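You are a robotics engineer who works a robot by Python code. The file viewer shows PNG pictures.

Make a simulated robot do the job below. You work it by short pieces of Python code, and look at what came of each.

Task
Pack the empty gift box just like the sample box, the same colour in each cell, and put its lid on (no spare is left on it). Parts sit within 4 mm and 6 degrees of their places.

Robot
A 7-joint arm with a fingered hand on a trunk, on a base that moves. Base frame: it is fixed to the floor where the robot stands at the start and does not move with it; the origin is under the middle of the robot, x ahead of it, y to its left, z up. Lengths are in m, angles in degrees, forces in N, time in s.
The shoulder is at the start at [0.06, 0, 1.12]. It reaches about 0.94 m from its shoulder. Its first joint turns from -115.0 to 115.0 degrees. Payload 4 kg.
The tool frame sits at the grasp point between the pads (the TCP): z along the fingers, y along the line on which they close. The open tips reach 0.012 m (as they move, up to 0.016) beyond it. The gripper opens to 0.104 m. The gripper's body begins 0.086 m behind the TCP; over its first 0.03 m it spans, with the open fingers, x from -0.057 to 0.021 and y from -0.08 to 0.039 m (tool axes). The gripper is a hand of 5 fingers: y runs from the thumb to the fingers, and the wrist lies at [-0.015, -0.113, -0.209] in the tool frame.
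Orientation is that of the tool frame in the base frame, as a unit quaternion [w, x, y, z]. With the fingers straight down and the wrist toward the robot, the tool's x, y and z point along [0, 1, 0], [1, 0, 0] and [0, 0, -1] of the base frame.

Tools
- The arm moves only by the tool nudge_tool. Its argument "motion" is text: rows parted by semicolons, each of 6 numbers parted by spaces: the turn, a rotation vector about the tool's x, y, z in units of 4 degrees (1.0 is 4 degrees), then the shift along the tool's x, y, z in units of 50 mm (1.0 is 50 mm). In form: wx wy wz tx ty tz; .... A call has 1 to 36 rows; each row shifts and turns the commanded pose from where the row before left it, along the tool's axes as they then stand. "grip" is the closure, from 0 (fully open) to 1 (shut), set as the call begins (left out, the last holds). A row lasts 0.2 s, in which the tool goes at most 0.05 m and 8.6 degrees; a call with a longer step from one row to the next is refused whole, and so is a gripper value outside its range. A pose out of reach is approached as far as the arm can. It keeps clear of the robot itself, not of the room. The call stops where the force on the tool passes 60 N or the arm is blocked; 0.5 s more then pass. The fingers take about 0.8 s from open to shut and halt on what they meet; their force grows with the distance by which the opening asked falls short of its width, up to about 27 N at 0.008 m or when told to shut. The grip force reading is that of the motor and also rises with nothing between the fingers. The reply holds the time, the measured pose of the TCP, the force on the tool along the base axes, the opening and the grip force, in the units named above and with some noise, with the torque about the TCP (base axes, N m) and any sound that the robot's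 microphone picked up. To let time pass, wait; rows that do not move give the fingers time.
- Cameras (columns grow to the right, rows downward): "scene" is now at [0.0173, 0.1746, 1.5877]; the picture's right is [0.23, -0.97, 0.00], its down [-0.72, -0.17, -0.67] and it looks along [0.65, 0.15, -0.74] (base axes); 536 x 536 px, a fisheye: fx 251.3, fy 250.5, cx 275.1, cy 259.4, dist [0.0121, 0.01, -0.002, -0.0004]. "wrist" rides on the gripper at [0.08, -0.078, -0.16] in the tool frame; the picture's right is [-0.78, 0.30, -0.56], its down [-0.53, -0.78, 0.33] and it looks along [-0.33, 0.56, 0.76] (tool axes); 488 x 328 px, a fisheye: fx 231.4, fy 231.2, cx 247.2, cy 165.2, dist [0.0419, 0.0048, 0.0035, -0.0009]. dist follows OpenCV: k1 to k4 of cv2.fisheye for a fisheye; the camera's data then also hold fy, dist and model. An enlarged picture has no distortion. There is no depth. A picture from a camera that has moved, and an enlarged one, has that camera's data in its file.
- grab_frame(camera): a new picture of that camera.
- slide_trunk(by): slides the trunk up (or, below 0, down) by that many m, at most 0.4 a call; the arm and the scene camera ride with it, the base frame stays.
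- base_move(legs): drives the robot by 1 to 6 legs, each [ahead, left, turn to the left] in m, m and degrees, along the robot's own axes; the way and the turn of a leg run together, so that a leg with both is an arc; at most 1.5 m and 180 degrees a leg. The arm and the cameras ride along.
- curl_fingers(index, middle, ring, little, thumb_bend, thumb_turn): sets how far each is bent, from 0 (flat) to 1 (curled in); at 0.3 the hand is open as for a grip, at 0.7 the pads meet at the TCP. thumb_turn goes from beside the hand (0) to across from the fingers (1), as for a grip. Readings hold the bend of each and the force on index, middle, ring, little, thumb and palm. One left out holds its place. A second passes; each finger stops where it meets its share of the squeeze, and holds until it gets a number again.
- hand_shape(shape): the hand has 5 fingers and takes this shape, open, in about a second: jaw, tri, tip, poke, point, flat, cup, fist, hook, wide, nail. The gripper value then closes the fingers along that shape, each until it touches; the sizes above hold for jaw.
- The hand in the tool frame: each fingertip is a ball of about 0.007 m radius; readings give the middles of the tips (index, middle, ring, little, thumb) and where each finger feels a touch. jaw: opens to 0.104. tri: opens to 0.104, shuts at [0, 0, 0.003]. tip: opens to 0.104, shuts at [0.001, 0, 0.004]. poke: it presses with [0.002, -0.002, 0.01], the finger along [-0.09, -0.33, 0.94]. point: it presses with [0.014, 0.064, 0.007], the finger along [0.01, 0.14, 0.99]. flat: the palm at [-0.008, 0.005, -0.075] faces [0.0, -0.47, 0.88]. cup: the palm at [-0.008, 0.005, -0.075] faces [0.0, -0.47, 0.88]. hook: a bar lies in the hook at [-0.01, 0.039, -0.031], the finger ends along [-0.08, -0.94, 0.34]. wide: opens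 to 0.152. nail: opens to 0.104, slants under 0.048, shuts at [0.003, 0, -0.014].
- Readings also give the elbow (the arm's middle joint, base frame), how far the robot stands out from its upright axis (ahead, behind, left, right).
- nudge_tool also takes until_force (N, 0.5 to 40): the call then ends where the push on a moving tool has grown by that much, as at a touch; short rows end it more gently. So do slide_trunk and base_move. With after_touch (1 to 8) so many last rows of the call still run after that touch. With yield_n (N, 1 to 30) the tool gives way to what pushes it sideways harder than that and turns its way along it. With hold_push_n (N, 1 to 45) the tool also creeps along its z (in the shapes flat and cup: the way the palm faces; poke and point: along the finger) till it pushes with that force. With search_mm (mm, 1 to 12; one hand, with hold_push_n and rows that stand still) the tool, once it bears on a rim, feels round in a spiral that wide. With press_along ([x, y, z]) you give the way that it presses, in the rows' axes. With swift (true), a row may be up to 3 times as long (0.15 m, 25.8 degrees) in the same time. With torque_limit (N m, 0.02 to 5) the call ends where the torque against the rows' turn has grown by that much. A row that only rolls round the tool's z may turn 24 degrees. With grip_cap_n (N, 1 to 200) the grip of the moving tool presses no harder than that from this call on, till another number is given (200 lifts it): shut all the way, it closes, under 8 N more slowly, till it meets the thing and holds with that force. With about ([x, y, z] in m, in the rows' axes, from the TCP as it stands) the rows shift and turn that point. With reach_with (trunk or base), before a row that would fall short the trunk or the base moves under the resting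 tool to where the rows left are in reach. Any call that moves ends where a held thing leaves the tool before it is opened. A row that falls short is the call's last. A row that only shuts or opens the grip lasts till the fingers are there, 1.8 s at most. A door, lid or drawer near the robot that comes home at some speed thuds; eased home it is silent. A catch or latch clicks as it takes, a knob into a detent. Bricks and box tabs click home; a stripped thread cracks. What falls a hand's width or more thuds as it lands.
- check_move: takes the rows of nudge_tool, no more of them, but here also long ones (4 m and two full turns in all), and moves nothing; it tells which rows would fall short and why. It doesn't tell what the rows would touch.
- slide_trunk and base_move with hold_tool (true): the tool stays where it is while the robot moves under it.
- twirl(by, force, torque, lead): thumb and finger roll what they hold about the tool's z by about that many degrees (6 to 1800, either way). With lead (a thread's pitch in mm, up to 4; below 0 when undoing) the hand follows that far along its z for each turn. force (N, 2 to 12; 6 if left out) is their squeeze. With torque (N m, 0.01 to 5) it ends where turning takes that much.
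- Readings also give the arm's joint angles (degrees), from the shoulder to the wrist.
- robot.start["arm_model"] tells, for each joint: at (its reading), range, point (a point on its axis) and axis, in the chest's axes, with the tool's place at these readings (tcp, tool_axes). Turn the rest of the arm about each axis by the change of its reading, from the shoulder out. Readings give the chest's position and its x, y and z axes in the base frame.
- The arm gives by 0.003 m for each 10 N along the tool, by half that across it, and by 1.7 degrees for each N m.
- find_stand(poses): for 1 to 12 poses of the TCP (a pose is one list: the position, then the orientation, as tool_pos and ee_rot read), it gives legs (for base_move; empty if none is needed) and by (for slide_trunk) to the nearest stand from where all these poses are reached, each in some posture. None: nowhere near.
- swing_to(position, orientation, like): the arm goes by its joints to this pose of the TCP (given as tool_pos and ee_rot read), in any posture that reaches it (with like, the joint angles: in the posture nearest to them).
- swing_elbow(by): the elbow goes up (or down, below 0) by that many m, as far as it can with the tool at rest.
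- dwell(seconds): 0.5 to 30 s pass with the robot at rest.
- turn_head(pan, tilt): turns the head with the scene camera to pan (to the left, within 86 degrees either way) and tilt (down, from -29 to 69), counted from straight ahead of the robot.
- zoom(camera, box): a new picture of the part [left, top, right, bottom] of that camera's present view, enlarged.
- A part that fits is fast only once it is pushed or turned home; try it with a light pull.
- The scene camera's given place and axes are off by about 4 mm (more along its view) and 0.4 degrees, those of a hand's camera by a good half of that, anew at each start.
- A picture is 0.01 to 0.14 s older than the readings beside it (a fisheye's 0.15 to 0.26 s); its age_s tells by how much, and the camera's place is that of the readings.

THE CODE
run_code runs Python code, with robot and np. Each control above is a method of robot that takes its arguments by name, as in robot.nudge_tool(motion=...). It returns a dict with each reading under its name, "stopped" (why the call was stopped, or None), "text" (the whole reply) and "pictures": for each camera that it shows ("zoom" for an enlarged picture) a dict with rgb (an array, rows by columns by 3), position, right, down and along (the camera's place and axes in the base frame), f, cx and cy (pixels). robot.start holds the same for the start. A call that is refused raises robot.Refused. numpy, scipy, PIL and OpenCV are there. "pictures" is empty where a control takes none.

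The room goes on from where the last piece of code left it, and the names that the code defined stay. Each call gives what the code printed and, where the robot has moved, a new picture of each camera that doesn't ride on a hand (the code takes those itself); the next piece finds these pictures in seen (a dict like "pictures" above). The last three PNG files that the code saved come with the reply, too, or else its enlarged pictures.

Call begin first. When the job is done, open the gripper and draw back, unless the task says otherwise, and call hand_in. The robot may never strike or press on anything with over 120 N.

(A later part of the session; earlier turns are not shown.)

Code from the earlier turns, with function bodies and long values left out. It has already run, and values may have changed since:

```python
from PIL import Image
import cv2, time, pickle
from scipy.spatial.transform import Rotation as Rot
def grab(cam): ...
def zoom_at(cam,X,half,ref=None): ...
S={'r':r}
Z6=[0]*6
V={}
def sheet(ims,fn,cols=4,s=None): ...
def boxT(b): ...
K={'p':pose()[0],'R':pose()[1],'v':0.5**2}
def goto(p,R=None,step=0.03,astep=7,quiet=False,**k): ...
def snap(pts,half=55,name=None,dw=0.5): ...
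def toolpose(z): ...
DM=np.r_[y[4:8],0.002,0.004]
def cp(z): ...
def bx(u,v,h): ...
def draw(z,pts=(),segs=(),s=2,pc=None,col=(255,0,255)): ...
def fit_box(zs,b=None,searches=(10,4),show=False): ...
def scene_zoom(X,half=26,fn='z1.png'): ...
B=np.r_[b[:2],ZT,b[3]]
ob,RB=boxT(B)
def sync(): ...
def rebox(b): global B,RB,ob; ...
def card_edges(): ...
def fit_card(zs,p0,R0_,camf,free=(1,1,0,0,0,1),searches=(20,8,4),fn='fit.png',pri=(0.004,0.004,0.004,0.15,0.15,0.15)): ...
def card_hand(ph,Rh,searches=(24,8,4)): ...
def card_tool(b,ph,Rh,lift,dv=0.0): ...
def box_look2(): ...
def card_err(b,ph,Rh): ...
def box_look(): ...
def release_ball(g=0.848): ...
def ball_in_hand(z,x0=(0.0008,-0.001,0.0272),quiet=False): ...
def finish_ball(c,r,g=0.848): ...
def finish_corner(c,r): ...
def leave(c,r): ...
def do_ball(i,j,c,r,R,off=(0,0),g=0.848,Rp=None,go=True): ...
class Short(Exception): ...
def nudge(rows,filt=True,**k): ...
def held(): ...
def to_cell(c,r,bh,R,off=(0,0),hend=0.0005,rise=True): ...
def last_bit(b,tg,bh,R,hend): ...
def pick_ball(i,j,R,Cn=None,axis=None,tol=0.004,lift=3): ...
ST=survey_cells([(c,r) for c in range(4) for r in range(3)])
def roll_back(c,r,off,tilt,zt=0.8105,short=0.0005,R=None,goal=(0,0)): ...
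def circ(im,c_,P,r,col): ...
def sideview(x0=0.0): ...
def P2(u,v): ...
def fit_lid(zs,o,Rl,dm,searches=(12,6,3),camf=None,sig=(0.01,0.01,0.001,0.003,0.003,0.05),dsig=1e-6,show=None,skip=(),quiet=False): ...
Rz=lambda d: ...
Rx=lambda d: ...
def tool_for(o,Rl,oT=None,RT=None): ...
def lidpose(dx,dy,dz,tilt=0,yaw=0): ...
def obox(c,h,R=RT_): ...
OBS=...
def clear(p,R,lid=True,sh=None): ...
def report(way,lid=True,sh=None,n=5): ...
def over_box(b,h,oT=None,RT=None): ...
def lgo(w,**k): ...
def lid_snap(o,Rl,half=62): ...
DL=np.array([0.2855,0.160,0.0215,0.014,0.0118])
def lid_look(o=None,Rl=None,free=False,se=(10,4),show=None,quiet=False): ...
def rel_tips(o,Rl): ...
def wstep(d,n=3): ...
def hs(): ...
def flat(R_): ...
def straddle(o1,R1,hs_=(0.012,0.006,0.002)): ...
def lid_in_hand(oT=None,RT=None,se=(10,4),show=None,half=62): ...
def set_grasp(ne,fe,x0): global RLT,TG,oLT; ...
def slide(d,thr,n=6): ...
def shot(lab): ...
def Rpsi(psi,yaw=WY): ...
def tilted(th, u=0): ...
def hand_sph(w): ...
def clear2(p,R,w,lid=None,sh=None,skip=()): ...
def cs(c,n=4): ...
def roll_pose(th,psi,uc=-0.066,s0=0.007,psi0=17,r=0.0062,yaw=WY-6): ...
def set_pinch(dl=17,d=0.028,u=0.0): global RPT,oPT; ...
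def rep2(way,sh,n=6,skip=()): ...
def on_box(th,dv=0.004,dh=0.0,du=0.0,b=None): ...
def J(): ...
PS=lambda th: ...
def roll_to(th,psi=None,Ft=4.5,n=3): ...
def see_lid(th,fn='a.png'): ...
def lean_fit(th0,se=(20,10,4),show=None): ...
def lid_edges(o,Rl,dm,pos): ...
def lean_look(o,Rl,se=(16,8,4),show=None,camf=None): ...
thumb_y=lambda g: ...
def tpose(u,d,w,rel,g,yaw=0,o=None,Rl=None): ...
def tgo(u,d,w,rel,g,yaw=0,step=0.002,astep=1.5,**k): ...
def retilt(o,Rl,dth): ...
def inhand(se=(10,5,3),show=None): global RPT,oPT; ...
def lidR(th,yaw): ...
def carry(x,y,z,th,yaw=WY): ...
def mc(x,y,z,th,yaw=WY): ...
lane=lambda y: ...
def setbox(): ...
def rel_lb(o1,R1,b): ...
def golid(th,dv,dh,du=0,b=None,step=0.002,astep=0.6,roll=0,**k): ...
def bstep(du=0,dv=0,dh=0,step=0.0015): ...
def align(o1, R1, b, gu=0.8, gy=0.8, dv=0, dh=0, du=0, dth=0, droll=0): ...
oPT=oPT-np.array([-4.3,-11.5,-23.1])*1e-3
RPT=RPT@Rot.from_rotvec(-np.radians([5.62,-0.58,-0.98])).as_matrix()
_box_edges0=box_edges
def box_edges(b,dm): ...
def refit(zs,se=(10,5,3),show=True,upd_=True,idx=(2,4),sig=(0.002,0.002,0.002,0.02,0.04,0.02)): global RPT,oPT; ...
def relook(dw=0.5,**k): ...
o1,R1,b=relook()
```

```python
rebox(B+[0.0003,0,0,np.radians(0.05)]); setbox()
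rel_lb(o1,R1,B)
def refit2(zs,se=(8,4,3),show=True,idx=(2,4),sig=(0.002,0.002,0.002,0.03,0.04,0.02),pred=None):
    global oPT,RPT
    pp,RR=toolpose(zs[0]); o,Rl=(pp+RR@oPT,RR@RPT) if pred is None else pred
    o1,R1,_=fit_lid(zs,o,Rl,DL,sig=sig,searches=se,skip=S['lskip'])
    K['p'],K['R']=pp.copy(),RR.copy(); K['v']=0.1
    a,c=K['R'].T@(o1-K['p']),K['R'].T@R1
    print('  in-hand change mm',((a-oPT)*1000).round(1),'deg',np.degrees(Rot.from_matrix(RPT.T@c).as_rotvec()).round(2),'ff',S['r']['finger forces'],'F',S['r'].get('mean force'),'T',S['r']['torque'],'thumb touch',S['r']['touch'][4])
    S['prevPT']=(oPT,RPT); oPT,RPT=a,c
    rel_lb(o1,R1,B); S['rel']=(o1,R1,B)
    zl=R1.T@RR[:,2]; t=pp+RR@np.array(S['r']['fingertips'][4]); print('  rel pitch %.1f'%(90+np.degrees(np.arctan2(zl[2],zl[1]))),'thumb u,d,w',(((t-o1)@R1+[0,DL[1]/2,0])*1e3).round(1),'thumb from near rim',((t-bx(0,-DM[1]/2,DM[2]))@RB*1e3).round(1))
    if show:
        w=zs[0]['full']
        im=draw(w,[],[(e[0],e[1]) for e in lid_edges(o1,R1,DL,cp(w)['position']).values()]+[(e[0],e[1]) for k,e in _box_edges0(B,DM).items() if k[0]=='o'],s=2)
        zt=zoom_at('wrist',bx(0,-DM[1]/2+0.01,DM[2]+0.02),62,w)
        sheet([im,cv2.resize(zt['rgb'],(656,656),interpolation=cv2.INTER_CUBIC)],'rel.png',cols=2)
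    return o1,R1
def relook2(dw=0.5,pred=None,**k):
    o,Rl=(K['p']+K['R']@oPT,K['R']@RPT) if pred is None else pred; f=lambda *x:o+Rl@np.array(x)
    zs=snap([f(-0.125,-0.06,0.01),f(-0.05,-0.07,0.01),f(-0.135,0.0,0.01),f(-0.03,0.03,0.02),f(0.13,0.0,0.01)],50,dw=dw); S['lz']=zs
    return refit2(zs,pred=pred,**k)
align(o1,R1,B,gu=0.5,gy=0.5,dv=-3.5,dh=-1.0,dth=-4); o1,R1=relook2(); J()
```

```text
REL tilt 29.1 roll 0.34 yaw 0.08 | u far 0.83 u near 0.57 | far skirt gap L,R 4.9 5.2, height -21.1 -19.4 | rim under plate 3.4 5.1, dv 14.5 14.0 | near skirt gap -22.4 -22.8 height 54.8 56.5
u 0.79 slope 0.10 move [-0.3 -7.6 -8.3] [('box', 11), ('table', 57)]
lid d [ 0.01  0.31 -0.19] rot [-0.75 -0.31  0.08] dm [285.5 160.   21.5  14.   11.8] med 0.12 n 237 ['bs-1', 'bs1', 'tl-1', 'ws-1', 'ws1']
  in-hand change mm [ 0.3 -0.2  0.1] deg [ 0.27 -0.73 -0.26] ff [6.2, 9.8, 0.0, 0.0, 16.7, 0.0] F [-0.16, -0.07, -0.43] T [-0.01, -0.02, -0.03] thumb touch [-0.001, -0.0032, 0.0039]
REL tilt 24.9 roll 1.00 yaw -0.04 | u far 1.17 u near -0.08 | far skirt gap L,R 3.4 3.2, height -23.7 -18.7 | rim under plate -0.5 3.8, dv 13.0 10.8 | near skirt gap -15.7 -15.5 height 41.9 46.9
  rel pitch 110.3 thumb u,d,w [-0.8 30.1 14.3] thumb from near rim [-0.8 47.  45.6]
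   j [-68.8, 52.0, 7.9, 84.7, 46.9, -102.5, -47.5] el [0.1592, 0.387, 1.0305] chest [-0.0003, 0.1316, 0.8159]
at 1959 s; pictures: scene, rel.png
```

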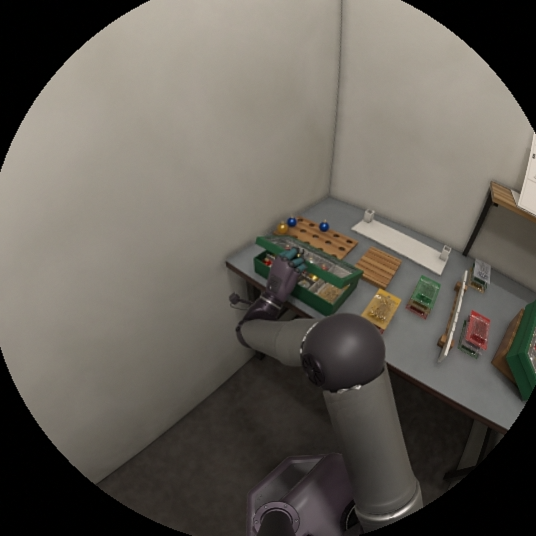

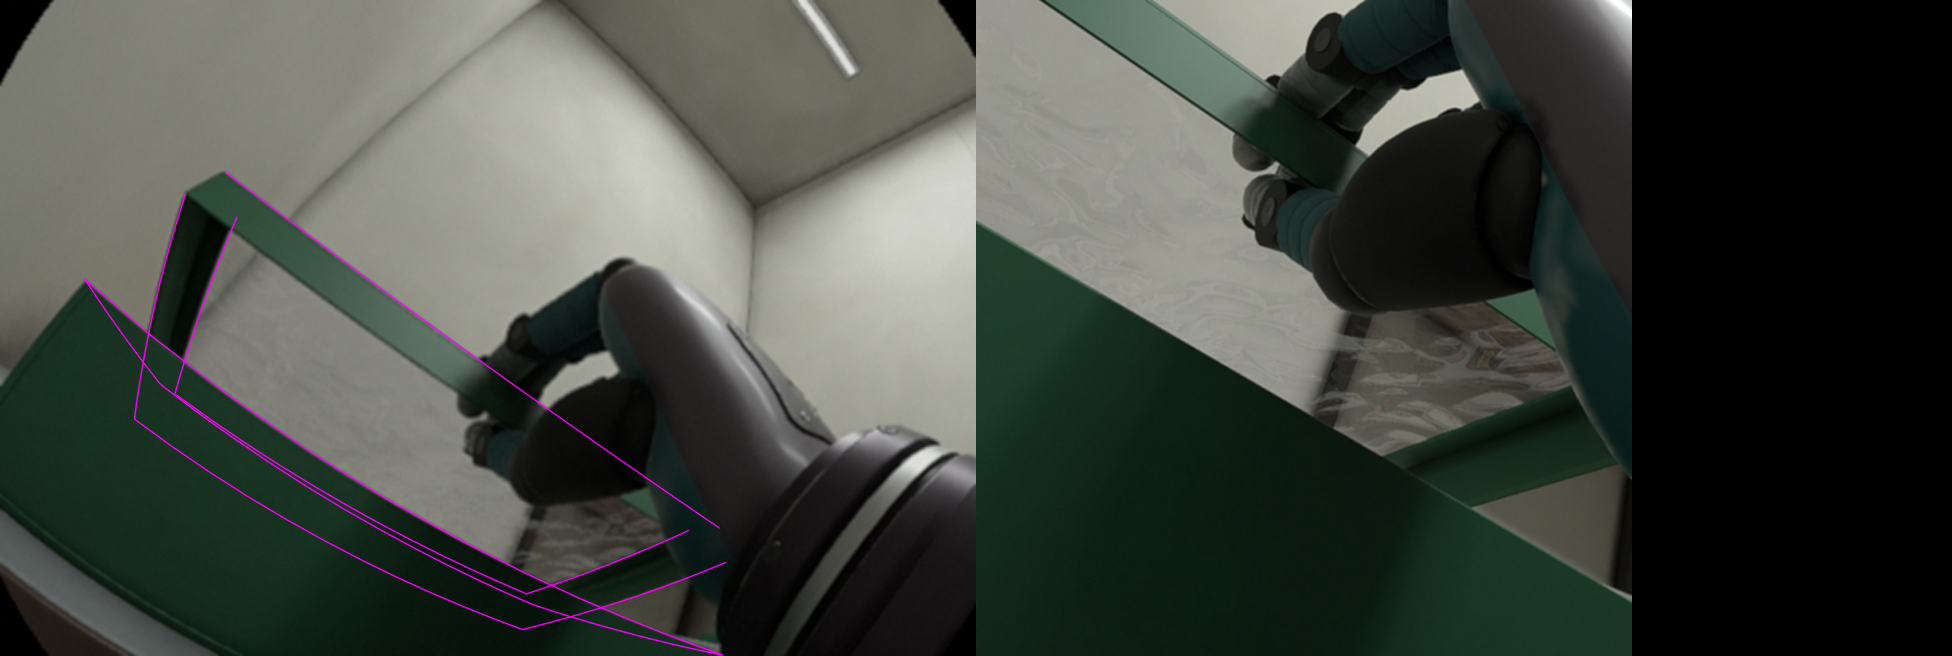

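```python
def rmove(dth=0,drel=0,du=0,dv=0,dh=0,pt=(0,0,0.003),w=0.002,go=True,**k):
    X=bx(0,DM[1]/2,DM[2]); A=Rot.from_rotvec(RB[:,0]*-np.radians(dth)).as_matrix(); D=Rot.from_rotvec(RB[:,0]*np.radians(drel)).as_matrix()
    P=X+A@(K['p']+K['R']@np.array(pt)-X)+RB@np.array([du,dv,dh])*1e-3; R=D@A@K['R']; p=P-R@np.array(pt)
    c=clear2(p,R,w)[0]; print('move',((p-K['p'])@RB*1e3).round(1),'psi %.1f'%np.degrees(np.arccos(-R[2,2])),cs(c,2))
    if go:
        assert min(c.values())>0.003
        goto(p,R,step=0.0012,astep=0.6,quiet=True,**k)
    return p,R
o1,R1=S['rel'][:2]; A=Rot.from_rotvec(RB[:,0]*np.radians(3)).as_matrix(); X=bx(0,DM[1]/2,DM[2])
pred=(X+A@(o1-X)+RB@np.array([-0.0004,-0.002,-0.001]),A@R1)
rmove(dth=-3,drel=-4,du=-0.4,dv=-2.0,dh=-0.5); o1,R1=relook2(pred=pred); J()
```

```text
move [-0.4 -4.7 -6.1] psi 84.4 [('box', 8), ('table', 60)]
lid d [-0.86 -0.87  0.24] rot [ 0.7   1.12 -0.27] dm [285.5 160.   21.5  14.   11.8] med 0.22 n 205 ['bs-1', 'bs1', 'tl-1', 'ws-1', 'ws1']
  in-hand change mm [-0.4  2.5  1.3] deg [ 2.21  0.93 -0.06] ff [6.3, 11.8, 0.0, 0.0, 18.0, 0.0] F [1.01, -0.26, 1.74] T [0.02, -0.27, -0.02] thumb touch [0.0012, -0.0116, -0.0274]
REL tilt 22.9 roll 0.24 yaw -0.36 | u far 1.53 u near 0.39 | far skirt gap L,R 1.8 0.0, height -23.7 -22.5 | rim under plate -1.6 -1.2, dv 10.9 8.8 | near skirt gap -12.0 -10.2 height 37.1 38.3
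  rel pitch 108.1 thumb u,d,w [-1.4 29.  14.6] thumb from near rim [-0.8 41.6 40.6]
   j [-69.1, 52.5, 8.2, 85.1, 47.2, -103.2, -47.2] el [0.1578, 0.3909, 1.0278] chest [-0.0003, 0.1315, 0.8159]
at 1963 s; pictures: scene, rel.png
```

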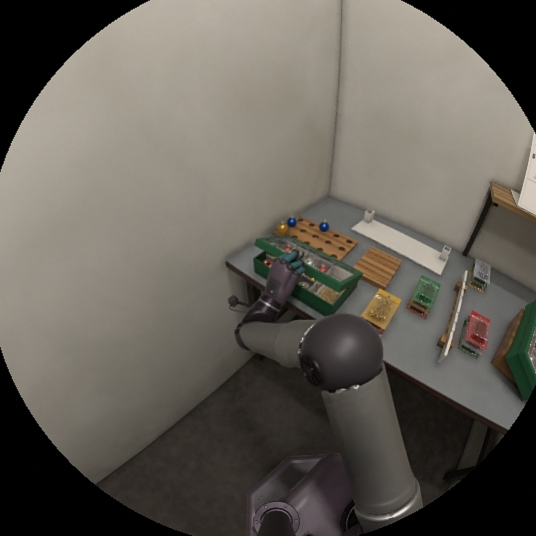

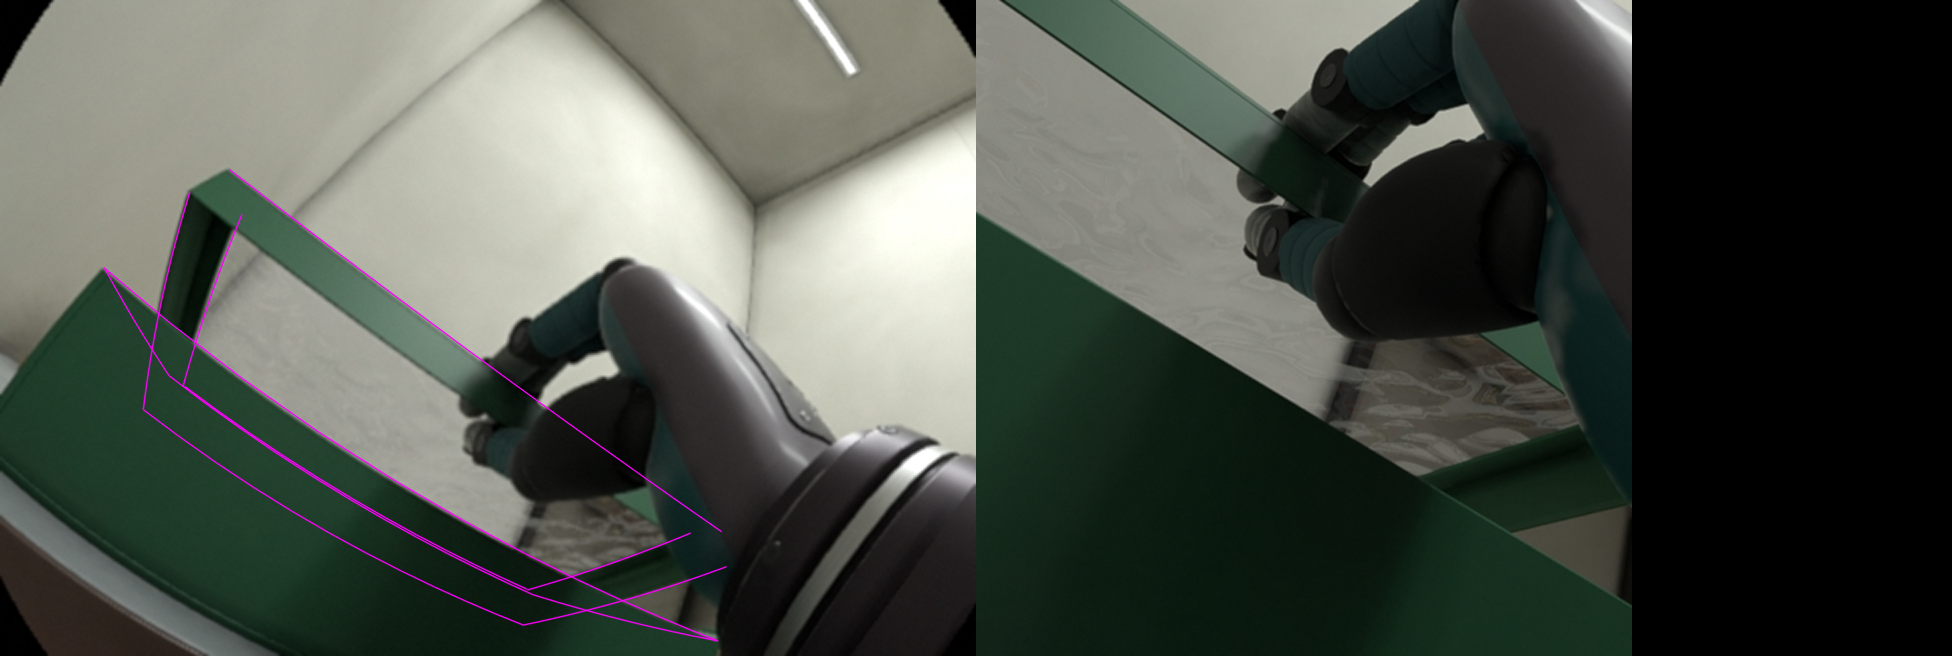

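```python
r=nudge([Z6]*4,grip=1.0,grip_cap_n=5); hs()
r=nudge([Z6]*4,grip=0.92); hs(); S['g']=0.92
o1,R1=relook2(pred=(o1,R1),se=(16,8,4,3),sig=(0.004,0.004,0.004,0.04,0.04,0.02)); z=scene_zoom(bx(0.02,0,0.06),64,'z1.png')
```

```text
bend [0.69, 0.71, 1.0, 1.0, 0.7, 1.0] ff [2.8, 4.2, 0.0, 0.0, 7.0, 0.0] F [0.42, -0.04, 0.57] gf 5.3
  tips [[0.0085, 0.0066, 0.0039], [-0.0093, 0.006, 0.0031], [-0.0251, -0.0054, -0.0649], [-0.0372, -0.0065, -0.0699], [-0.0005, -0.0079, 0.0026]]
  touch [[0.0094, 0.0016, 0.0033], [-0.0092, 0.0009, 0.0017], None, None, [0.0005, -0.0125, -0.0271]]
bend [0.66, 0.68, 1.0, 1.0, 0.68, 1.0] ff [0.1, 0.0, 0.1, 0.0, 0.1, 0.0] F [0.04, -0.09, 0.0] gf 0.0
  tips [[0.0092, 0.0131, 0.0041], [-0.0084, 0.0099, 0.0032], [-0.0251, -0.0054, -0.0649], [-0.0372, -0.0065, -0.0699], [0.0005, -0.0129, 0.0029]]
  touch None
lid d [ 0.46  0.79 -0.43] rot [ 0.29 -1.21  0.17] dm [285.5 160.   21.5  14.   11.8] med 0.16 n 205 ['bs-1', 'bs1', 'tl-1', 'ws-1', 'ws1']
Traceback (most recent call last):
  File "code201", line 3, in <module>
    o1,R1=relook2(pred=(o1,R1),se=(16,8,4,3),sig=(0.004,0.004,0.004,0.04,0.04,0.02)); z=scene_zoom(bx(0.02,0,0.06),64,'z1.png')
          ~~~~~~~^^^^^^^^^^^^^^^^^^^^^^^^^^^^^^^^^^^^^^^^^^^^^^^^^^^^^^^^^^^^^^^^^^^
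  File "code199", line 22, in relook2
    return refit2(zs,pred=pred,**k)
  File "code199", line 9, in refit2
    print('  in-hand change mm',((a-oPT)*1000).round(1),'deg',np.degrees(Rot.from_matrix(RPT.T@c).as_rotvec()).round(2),'ff',S['r']['finger forces'],'F',S['r'].get('mean force'),'T',S['r']['torque'],'thumb touch',S['r']['touch'][4])
                                                                                                                                                                                                                     ~~~~~~^^^^^^^^^
KeyError: 'touch'
at 1966 s; pictures: scene, 3737_zoom.png, 3738_zoom.png, 3739_zoom.png
```

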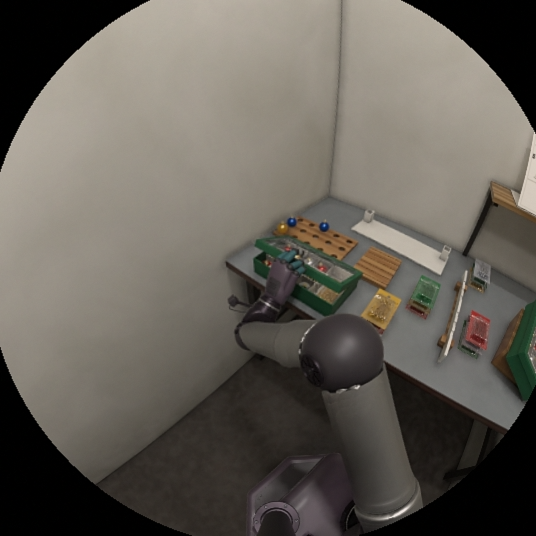

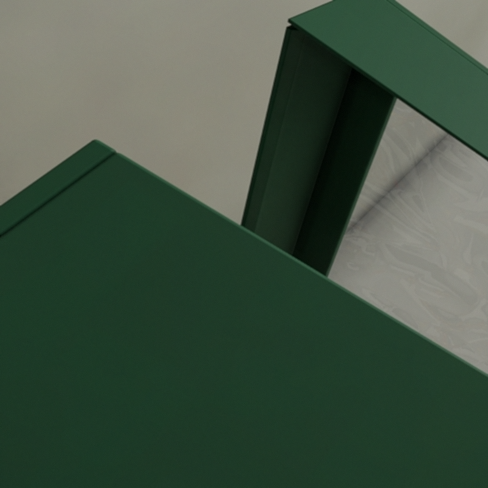

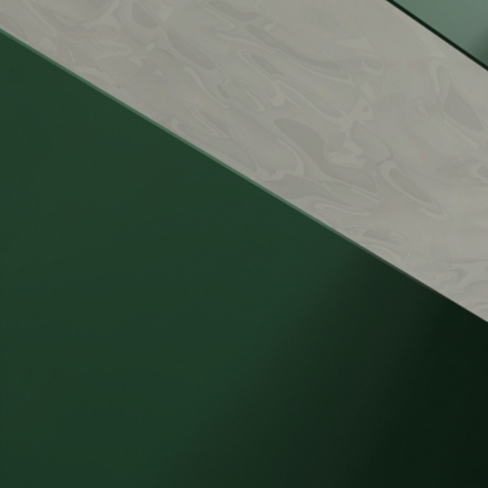

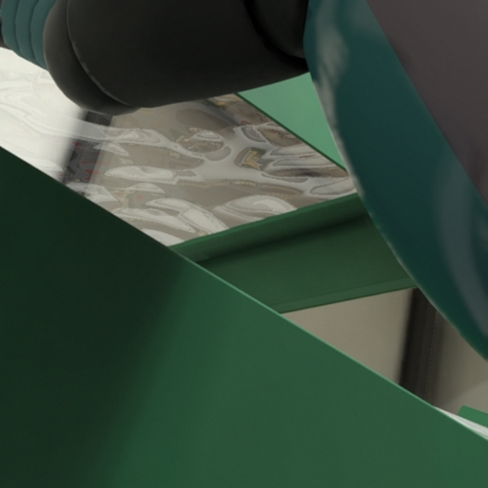

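```python
def lidlook3(pred,dw=0.5,se=(16,8,4,3),show=True,sig=(0.004,0.004,0.004,0.04,0.02,0.02)):
    o,Rl=pred; f=lambda *x:o+Rl@np.array(x)
    zs=snap([f(-0.125,-0.06,0.01),f(-0.05,-0.07,0.01),f(-0.135,0.0,0.01),f(-0.03,0.03,0.02),f(0.13,0.0,0.01)],50,dw=dw); S['lz']=zs
    pp,RR=toolpose(zs[0]); o1,R1,_=fit_lid(zs,o,Rl,DL,sig=sig,searches=se,skip=S['lskip'])
    K['p'],K['R']=pp.copy(),RR.copy(); K['v']=0.1
    print('  ff',S['r']['finger forces'],'F',S['r'].get('mean force'),'T',S['r']['torque'],'touch',S['r'].get('touch'))
    rel_lb(o1,R1,B); S['rel']=(o1,R1,B)
    zl=R1.T@RR[:,2]; t=pp+RR@np.array(S['r']['fingertips'][4]); print('  rel pitch %.1f'%(90+np.degrees(np.arctan2(zl[2],zl[1]))),'thumb u,d,w',(((t-o1)@R1+[0,DL[1]/2,0])*1e3).round(1),'thumb from near rim',((t-bx(0,-DM[1]/2,DM[2]))@RB*1e3).round(1))
    if show:
        w=zs[0]['full']
        im=draw(w,[],[(e[0],e[1]) for e in lid_edges(o1,R1,DL,cp(w)['position']).values()]+[(e[0],e[1]) for k,e in _box_edges0(B,DM).items() if k[0]=='o'],s=2)
        zt=zoom_at('wrist',bx(0,-DM[1]/2+0.01,DM[2]+0.02),62,w)
        sheet([im,cv2.resize(zt['rgb'],(656,656),interpolation=cv2.INTER_CUBIC)],'rel.png',cols=2)
    return o1,R1
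o1,R1=lidlook3((o1,R1)); z=scene_zoom(bx(0.02,0,0.06),64,'z1.png')
```

```text
lid d [ 0.56  0.86 -0.4 ] rot [ 0.31 -1.18  0.13] dm [285.5 160.   21.5  14.   11.8] med 0.16 n 202 ['bs-1', 'bs1', 'tl-1', 'ws-1', 'ws1']
  ff [0.0, 0.1, 0.0, 0.0, 0.1, 0.1] F [-0.11, 0.11, -0.03] T [-0.02, -0.02, -0.02] touch None
REL tilt 21.7 roll -0.01 yaw -0.22 | u far 0.41 u near -0.15 | far skirt gap L,R 2.7 1.6, height -22.0 -22.0 | rim under plate 0.1 -0.4, dv 10.6 9.6 | near skirt gap -11.6 -10.5 height 35.8 35.8
  rel pitch 106.5 thumb u,d,w [-1.2 30.6 10.5] thumb from near rim [-1.3 41.5 35. ]
at 1967 s; pictures: scene, rel.png, z1.png
```

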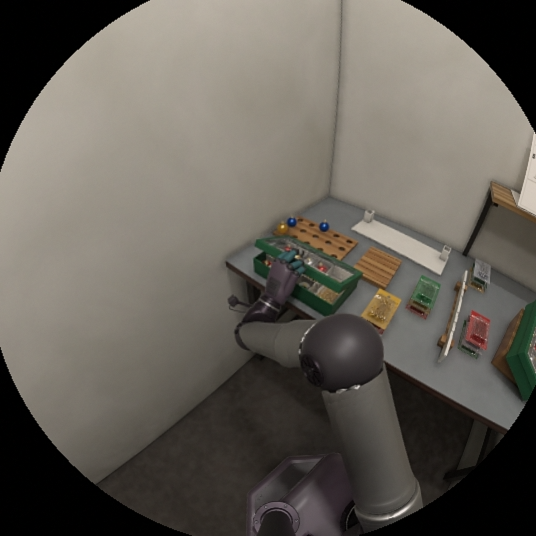

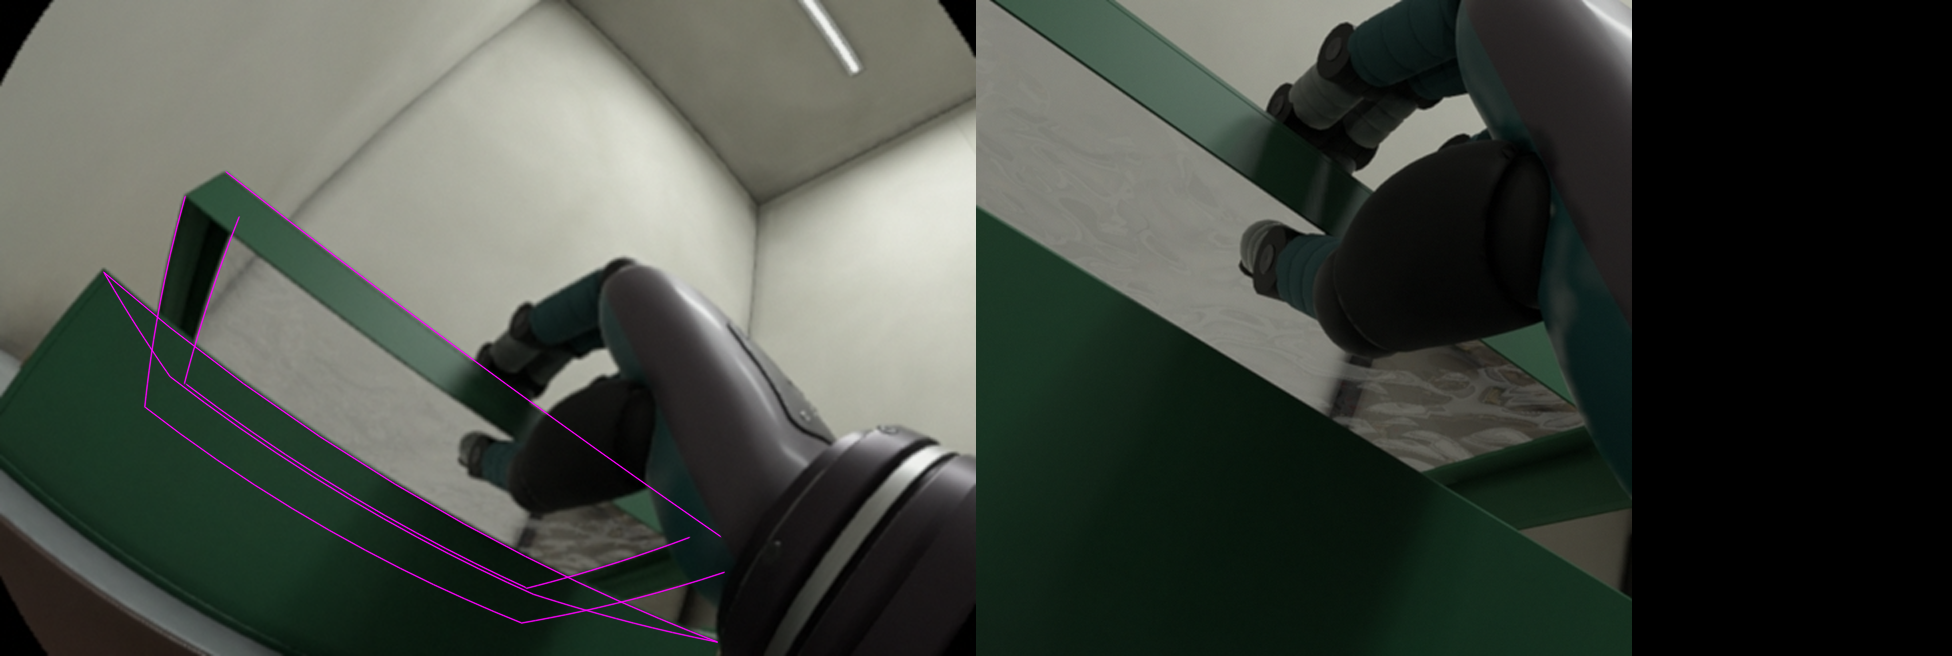

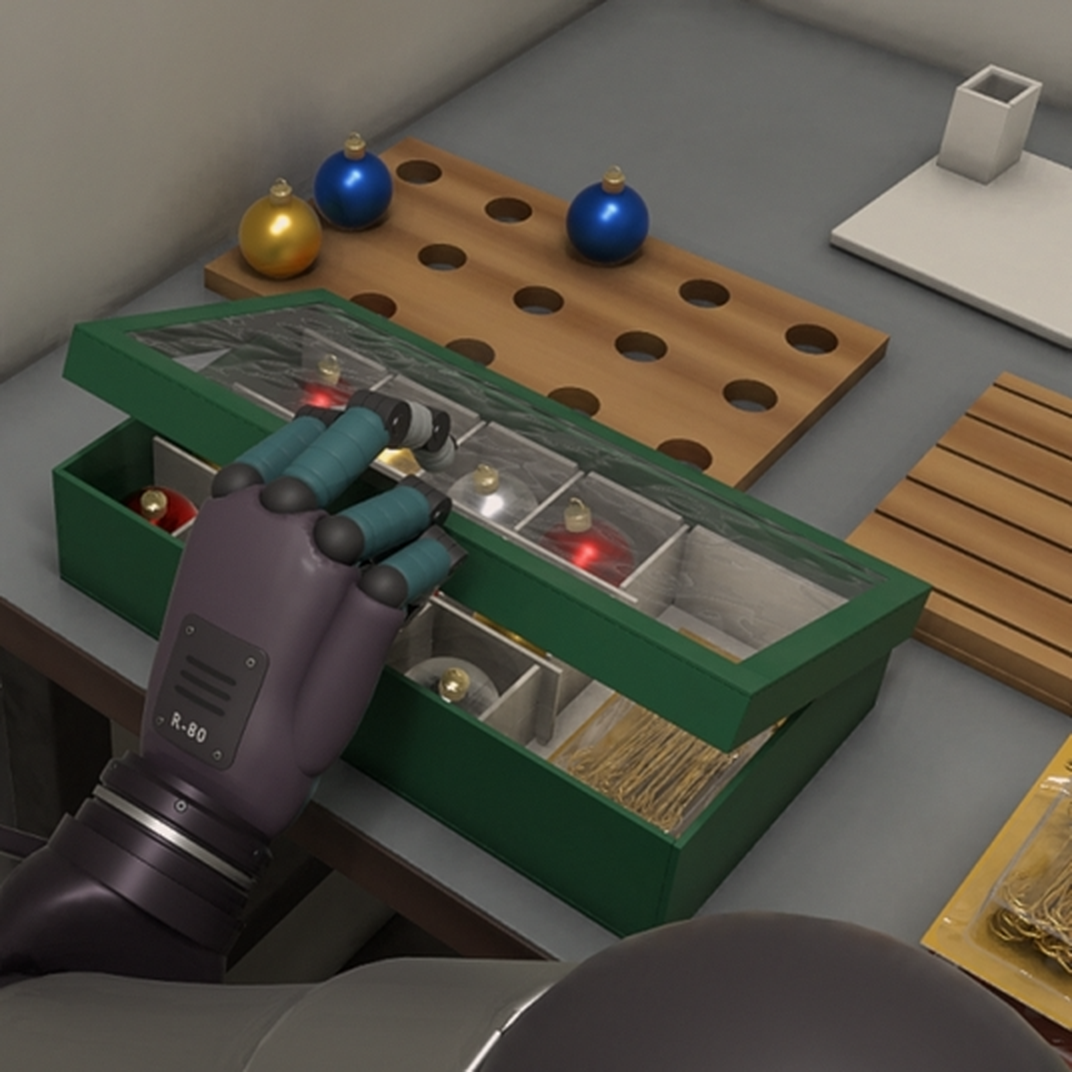

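```python
sc=grab('scene'); zz=[zoom_at('scene',bx(0.02,0,0.04),62,sc)]+[zoom_at('scene',bx(u,0,0.04),44,sc) for u in(-0.07,0.07)]
V['after1']=zz
ims=[]
for a,b_ in zip(V['ref_scene'][1:],zz[1:]): ims+= [a,b_]
sheet(ims,'z1.png',cols=2,s=1.5)
for a,b_ in zip(V['ref_scene'],zz): print(a['position'],b_['position'],a['cx'],b_['cx'],a['cy'],b_['cy'],a['f'],b_['f'])
print(ST)
```

```text
[0.0015 0.3457 1.2954] [0.0014 0.3471 1.2952] 135.7 109.5 229.1 215.7 1014.1 1006.4
[0.0015 0.3457 1.2954] [0.0014 0.3471 1.2952] 194.5 194.5 276.5 276.5 1486.3 1486.3
[0.0015 0.3457 1.2954] [0.0014 0.3471 1.2952] -34.1 -34.1 147.2 147.2 1424.4 1424.4
{(0, 0): (array([-0.9045,  0.689 ]), array([1.1191, 0.6715])), (0, 1): (array([ 1.7159, -1.6696]), array([ 1.5669, -0.2238])), (0, 2): (array([ 1.966 , -0.3144]), array([0.6715, 2.0147])), (1, 0): (array([-0.6681,  0.7389]), array([ 2.9108, -0.6715])), (1, 1): (array([ 1.2425, -0.5309]), array([-0.2238,  0.6715])), (1, 2): (array([ 0.9658, -0.3972]), array([-1.5669, -0.6715])), (2, 0): (array([0.0809, 0.7741]), array([ 2.4627, -1.1191])), (2, 1): (array([1.4748, 0.209 ]), array([ 0.2238, -1.1191])), (2, 2): (array([0.9407, 0.3185]), array([-0.6715, -2.4627])), (3, 0): (array([-1.5977,  0.4212]), array([ 1.1191, -0.2238])), (3, 1): (array([ 1.2644, -1.1435]), array([ 0.2238, -1.1191])), (3, 2): (array([ 1.5882, -2.5326]), array([-0.2238,  0.2238]))}
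at 1967 s; pictures: z1.png
```

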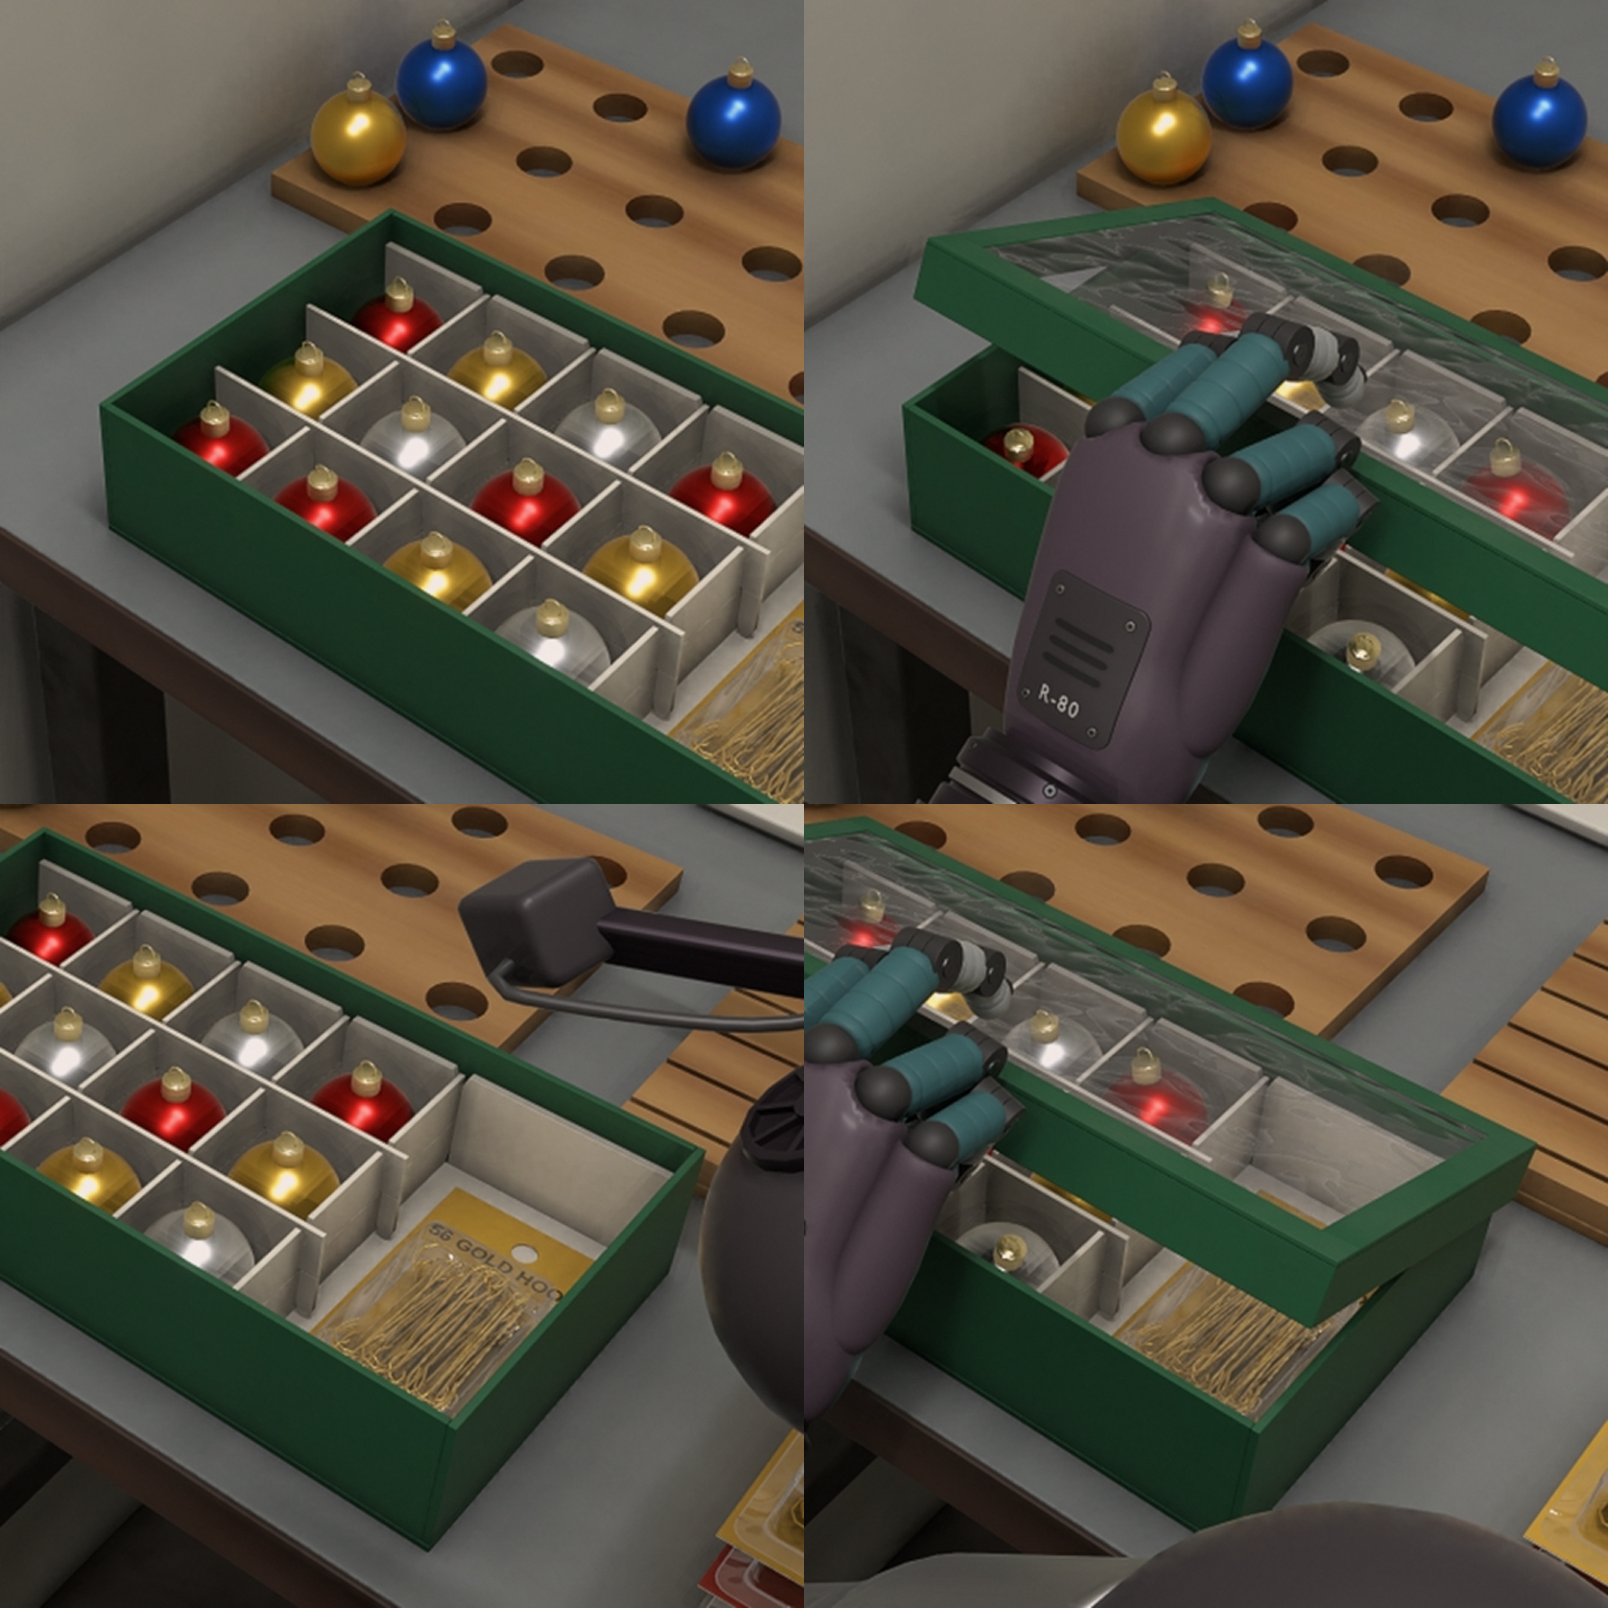

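```python
import os,glob,time
fs=sorted(glob.glob('*'),key=os.path.getmtime); print(os.getcwd(),len(fs)); print(fs[-60:])
```

```text
/workdir/runs/start0 23
['now.json', 'printed.txt', 'a1.png', 'a2.png', 'z.png', 'w2.png', 's2.png', 'z2.png', 'top.png', 'fit.png', 'odd.png', 'z0.png', 's.png', 'c.png', 'd.png', 'b.png', 'a.png', 'l.png', 'w.png', 'box.png', 'rel.png', 'pics', 'z1.png']
at 1967 s; pictures: none, as the robot has not moved
```

```python
fs=sorted(glob.glob('pics/*'),key=os.path.getmtime); print(len(fs)); print([os.path.basename(f) for f in fs if 'scene' in f][-24:])
```

```text
4312
['3556_scene.json', '2542_scene.png', '264_scene.png', '2780_scene.json', '2167_scene.json', '458_scene.png', '3708_scene.json', '001_scene.json', '2920_scene.png', '3443_scene.json', '758_scene.png', '801_scene.json', '2075_scene.png', '2968_scene.json', '3148_scene.json', '3170_scene.png', '2523_scene.json', '3749_scene.json', '2846_scene.json', '1511_scene.json', '012_scene.json', '1701_scene.json', '636_scene.png', '671_scene.png']
at 1967 s; pictures: none, as the robot has not moved
```

```python
fs=sorted([f for f in glob.glob('pics/*_scene.png')],key=lambda f:int(os.path.basename(f).split('_')[0])); last=fs[-16:]; print([os.path.basename(f) for f in last])
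ims=[]
for f in last:
    im=np.array(Image.open(f).convert('RGB'))[232:318,250:366]; im=cv2.resize(im,None,fx=4,fy=4,interpolation=cv2.INTER_CUBIC); cv2.putText(im,os.path.basename(f)[:4],(5,20),0,0.6,(255,255,0),2); ims.append(im)
sheet(ims,'z1.png',cols=4)
```

```text
['3612_scene.png', '3628_scene.png', '3639_scene.png', '3658_scene.png', '3668_scene.png', '3678_scene.png', '3688_scene.png', '3698_scene.png', '3708_scene.png', '3710_scene.png', '3720_scene.png', '3730_scene.png', '3740_scene.png', '3749_scene.png', '3751_scene.png', '3752_scene.png']
at 1967 s; pictures: z1.png
```

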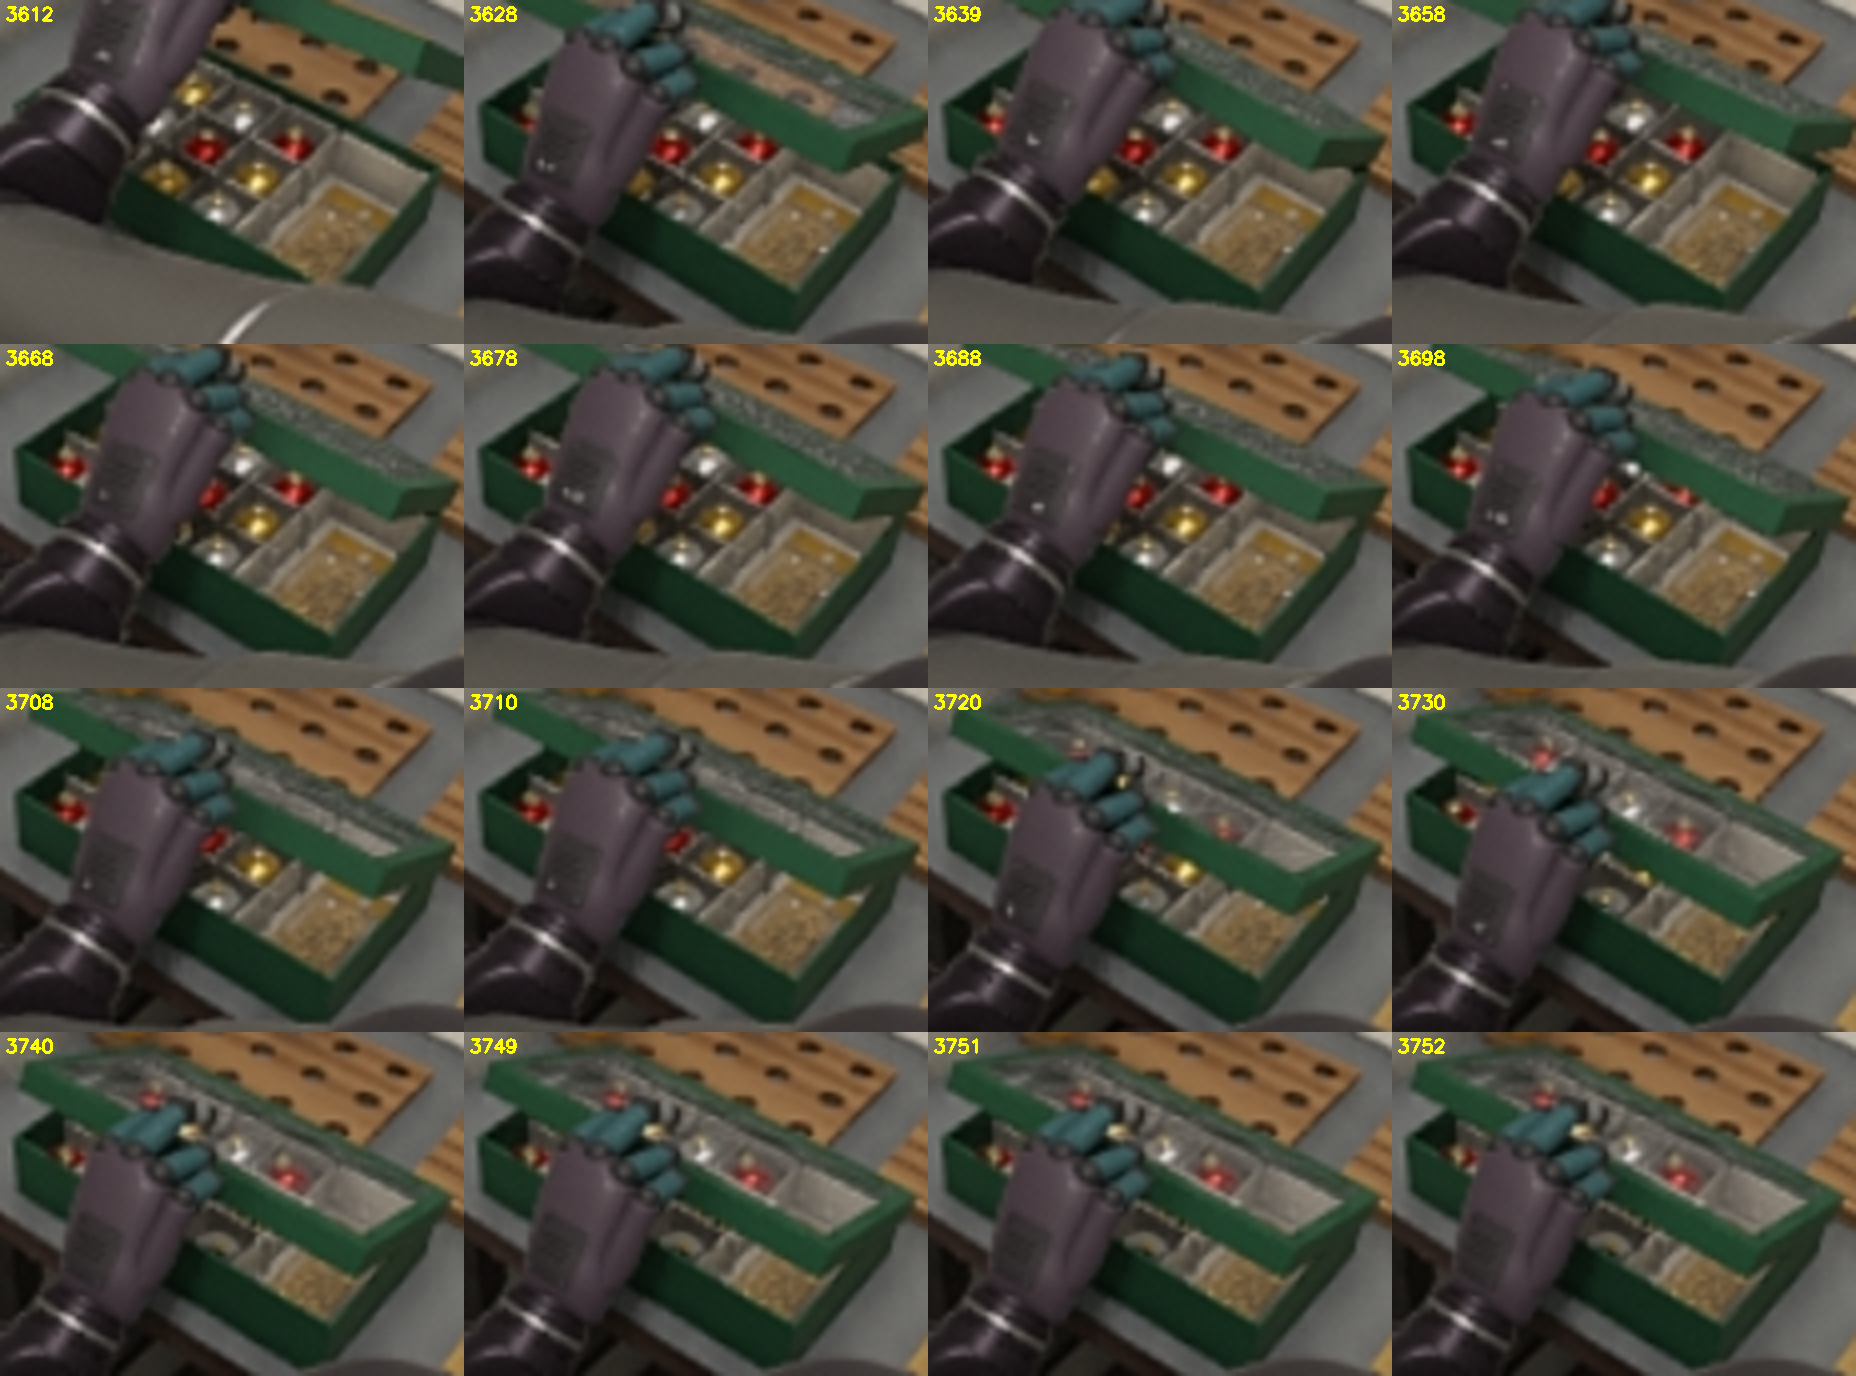

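```python
rmove(drel=3.0,dh=0.5,dv=0.3,w=0.008)
r=nudge([Z6]*5,grip=1.0,grip_cap_n=16); S['g']=1.0; hs()
o1,R1=lidlook3((o1,R1),show=False)
oPT,RPT=K['R'].T@(o1-K['p']),K['R'].T@R1
```

```text
move [-0.   0.3  0.3] psi 87.8 [('box', 4), ('table', 52)]
bend [0.69, 0.7, 1.0, 1.0, 0.7, 1.0] ff [10.0, 6.6, 0.0, 0.0, 17.3, 0.1] F [-0.02, -0.04, -0.15] gf 16.3
  tips [[0.0102, 0.0075, 0.0044], [-0.0086, 0.0069, 0.0045], [-0.0244, -0.0055, -0.0648], [-0.0361, -0.0058, -0.0697], [-0.0003, -0.0067, 0.0039]]
  touch [[0.0102, 0.0033, 0.0018], [-0.0084, 0.0009, 0.0017], None, None, [0.0005, -0.001, 0.0053]]
lid d [ 1.26 -0.02  3.01] rot [-0.91  0.97 -0.17] dm [285.5 160.   21.5  14.   11.8] med 0.15 n 166 ['bs-1', 'bs1', 'ws-1', 'ws1']
  ff [10.0, 6.5, 0.0, 0.1, 17.3, 0.0] F [0.13, -0.11, 0.33] T [0.06, 0.0, 0.0] touch [[0.0098, 0.0029, 0.0017], [-0.0072, 0.0011, 0.0015], None, None, [0.0002, -0.0005, 0.005]]
REL tilt 22.8 roll 0.85 yaw -0.39 | u far 1.17 u near -0.70 | far skirt gap L,R 3.8 1.9, height -22.4 -18.1 | rim under plate 0.3 3.5, dv 12.2 8.8 | near skirt gap -13.8 -11.9 height 38.0 42.2
  rel pitch 110.5 thumb u,d,w [-1.  27.6 14.5] thumb from near rim [-1.5 42.1 43.5]
at 1971 s; pictures: scene, 3762_zoom.png, 3763_zoom.png, 3764_zoom.png
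```

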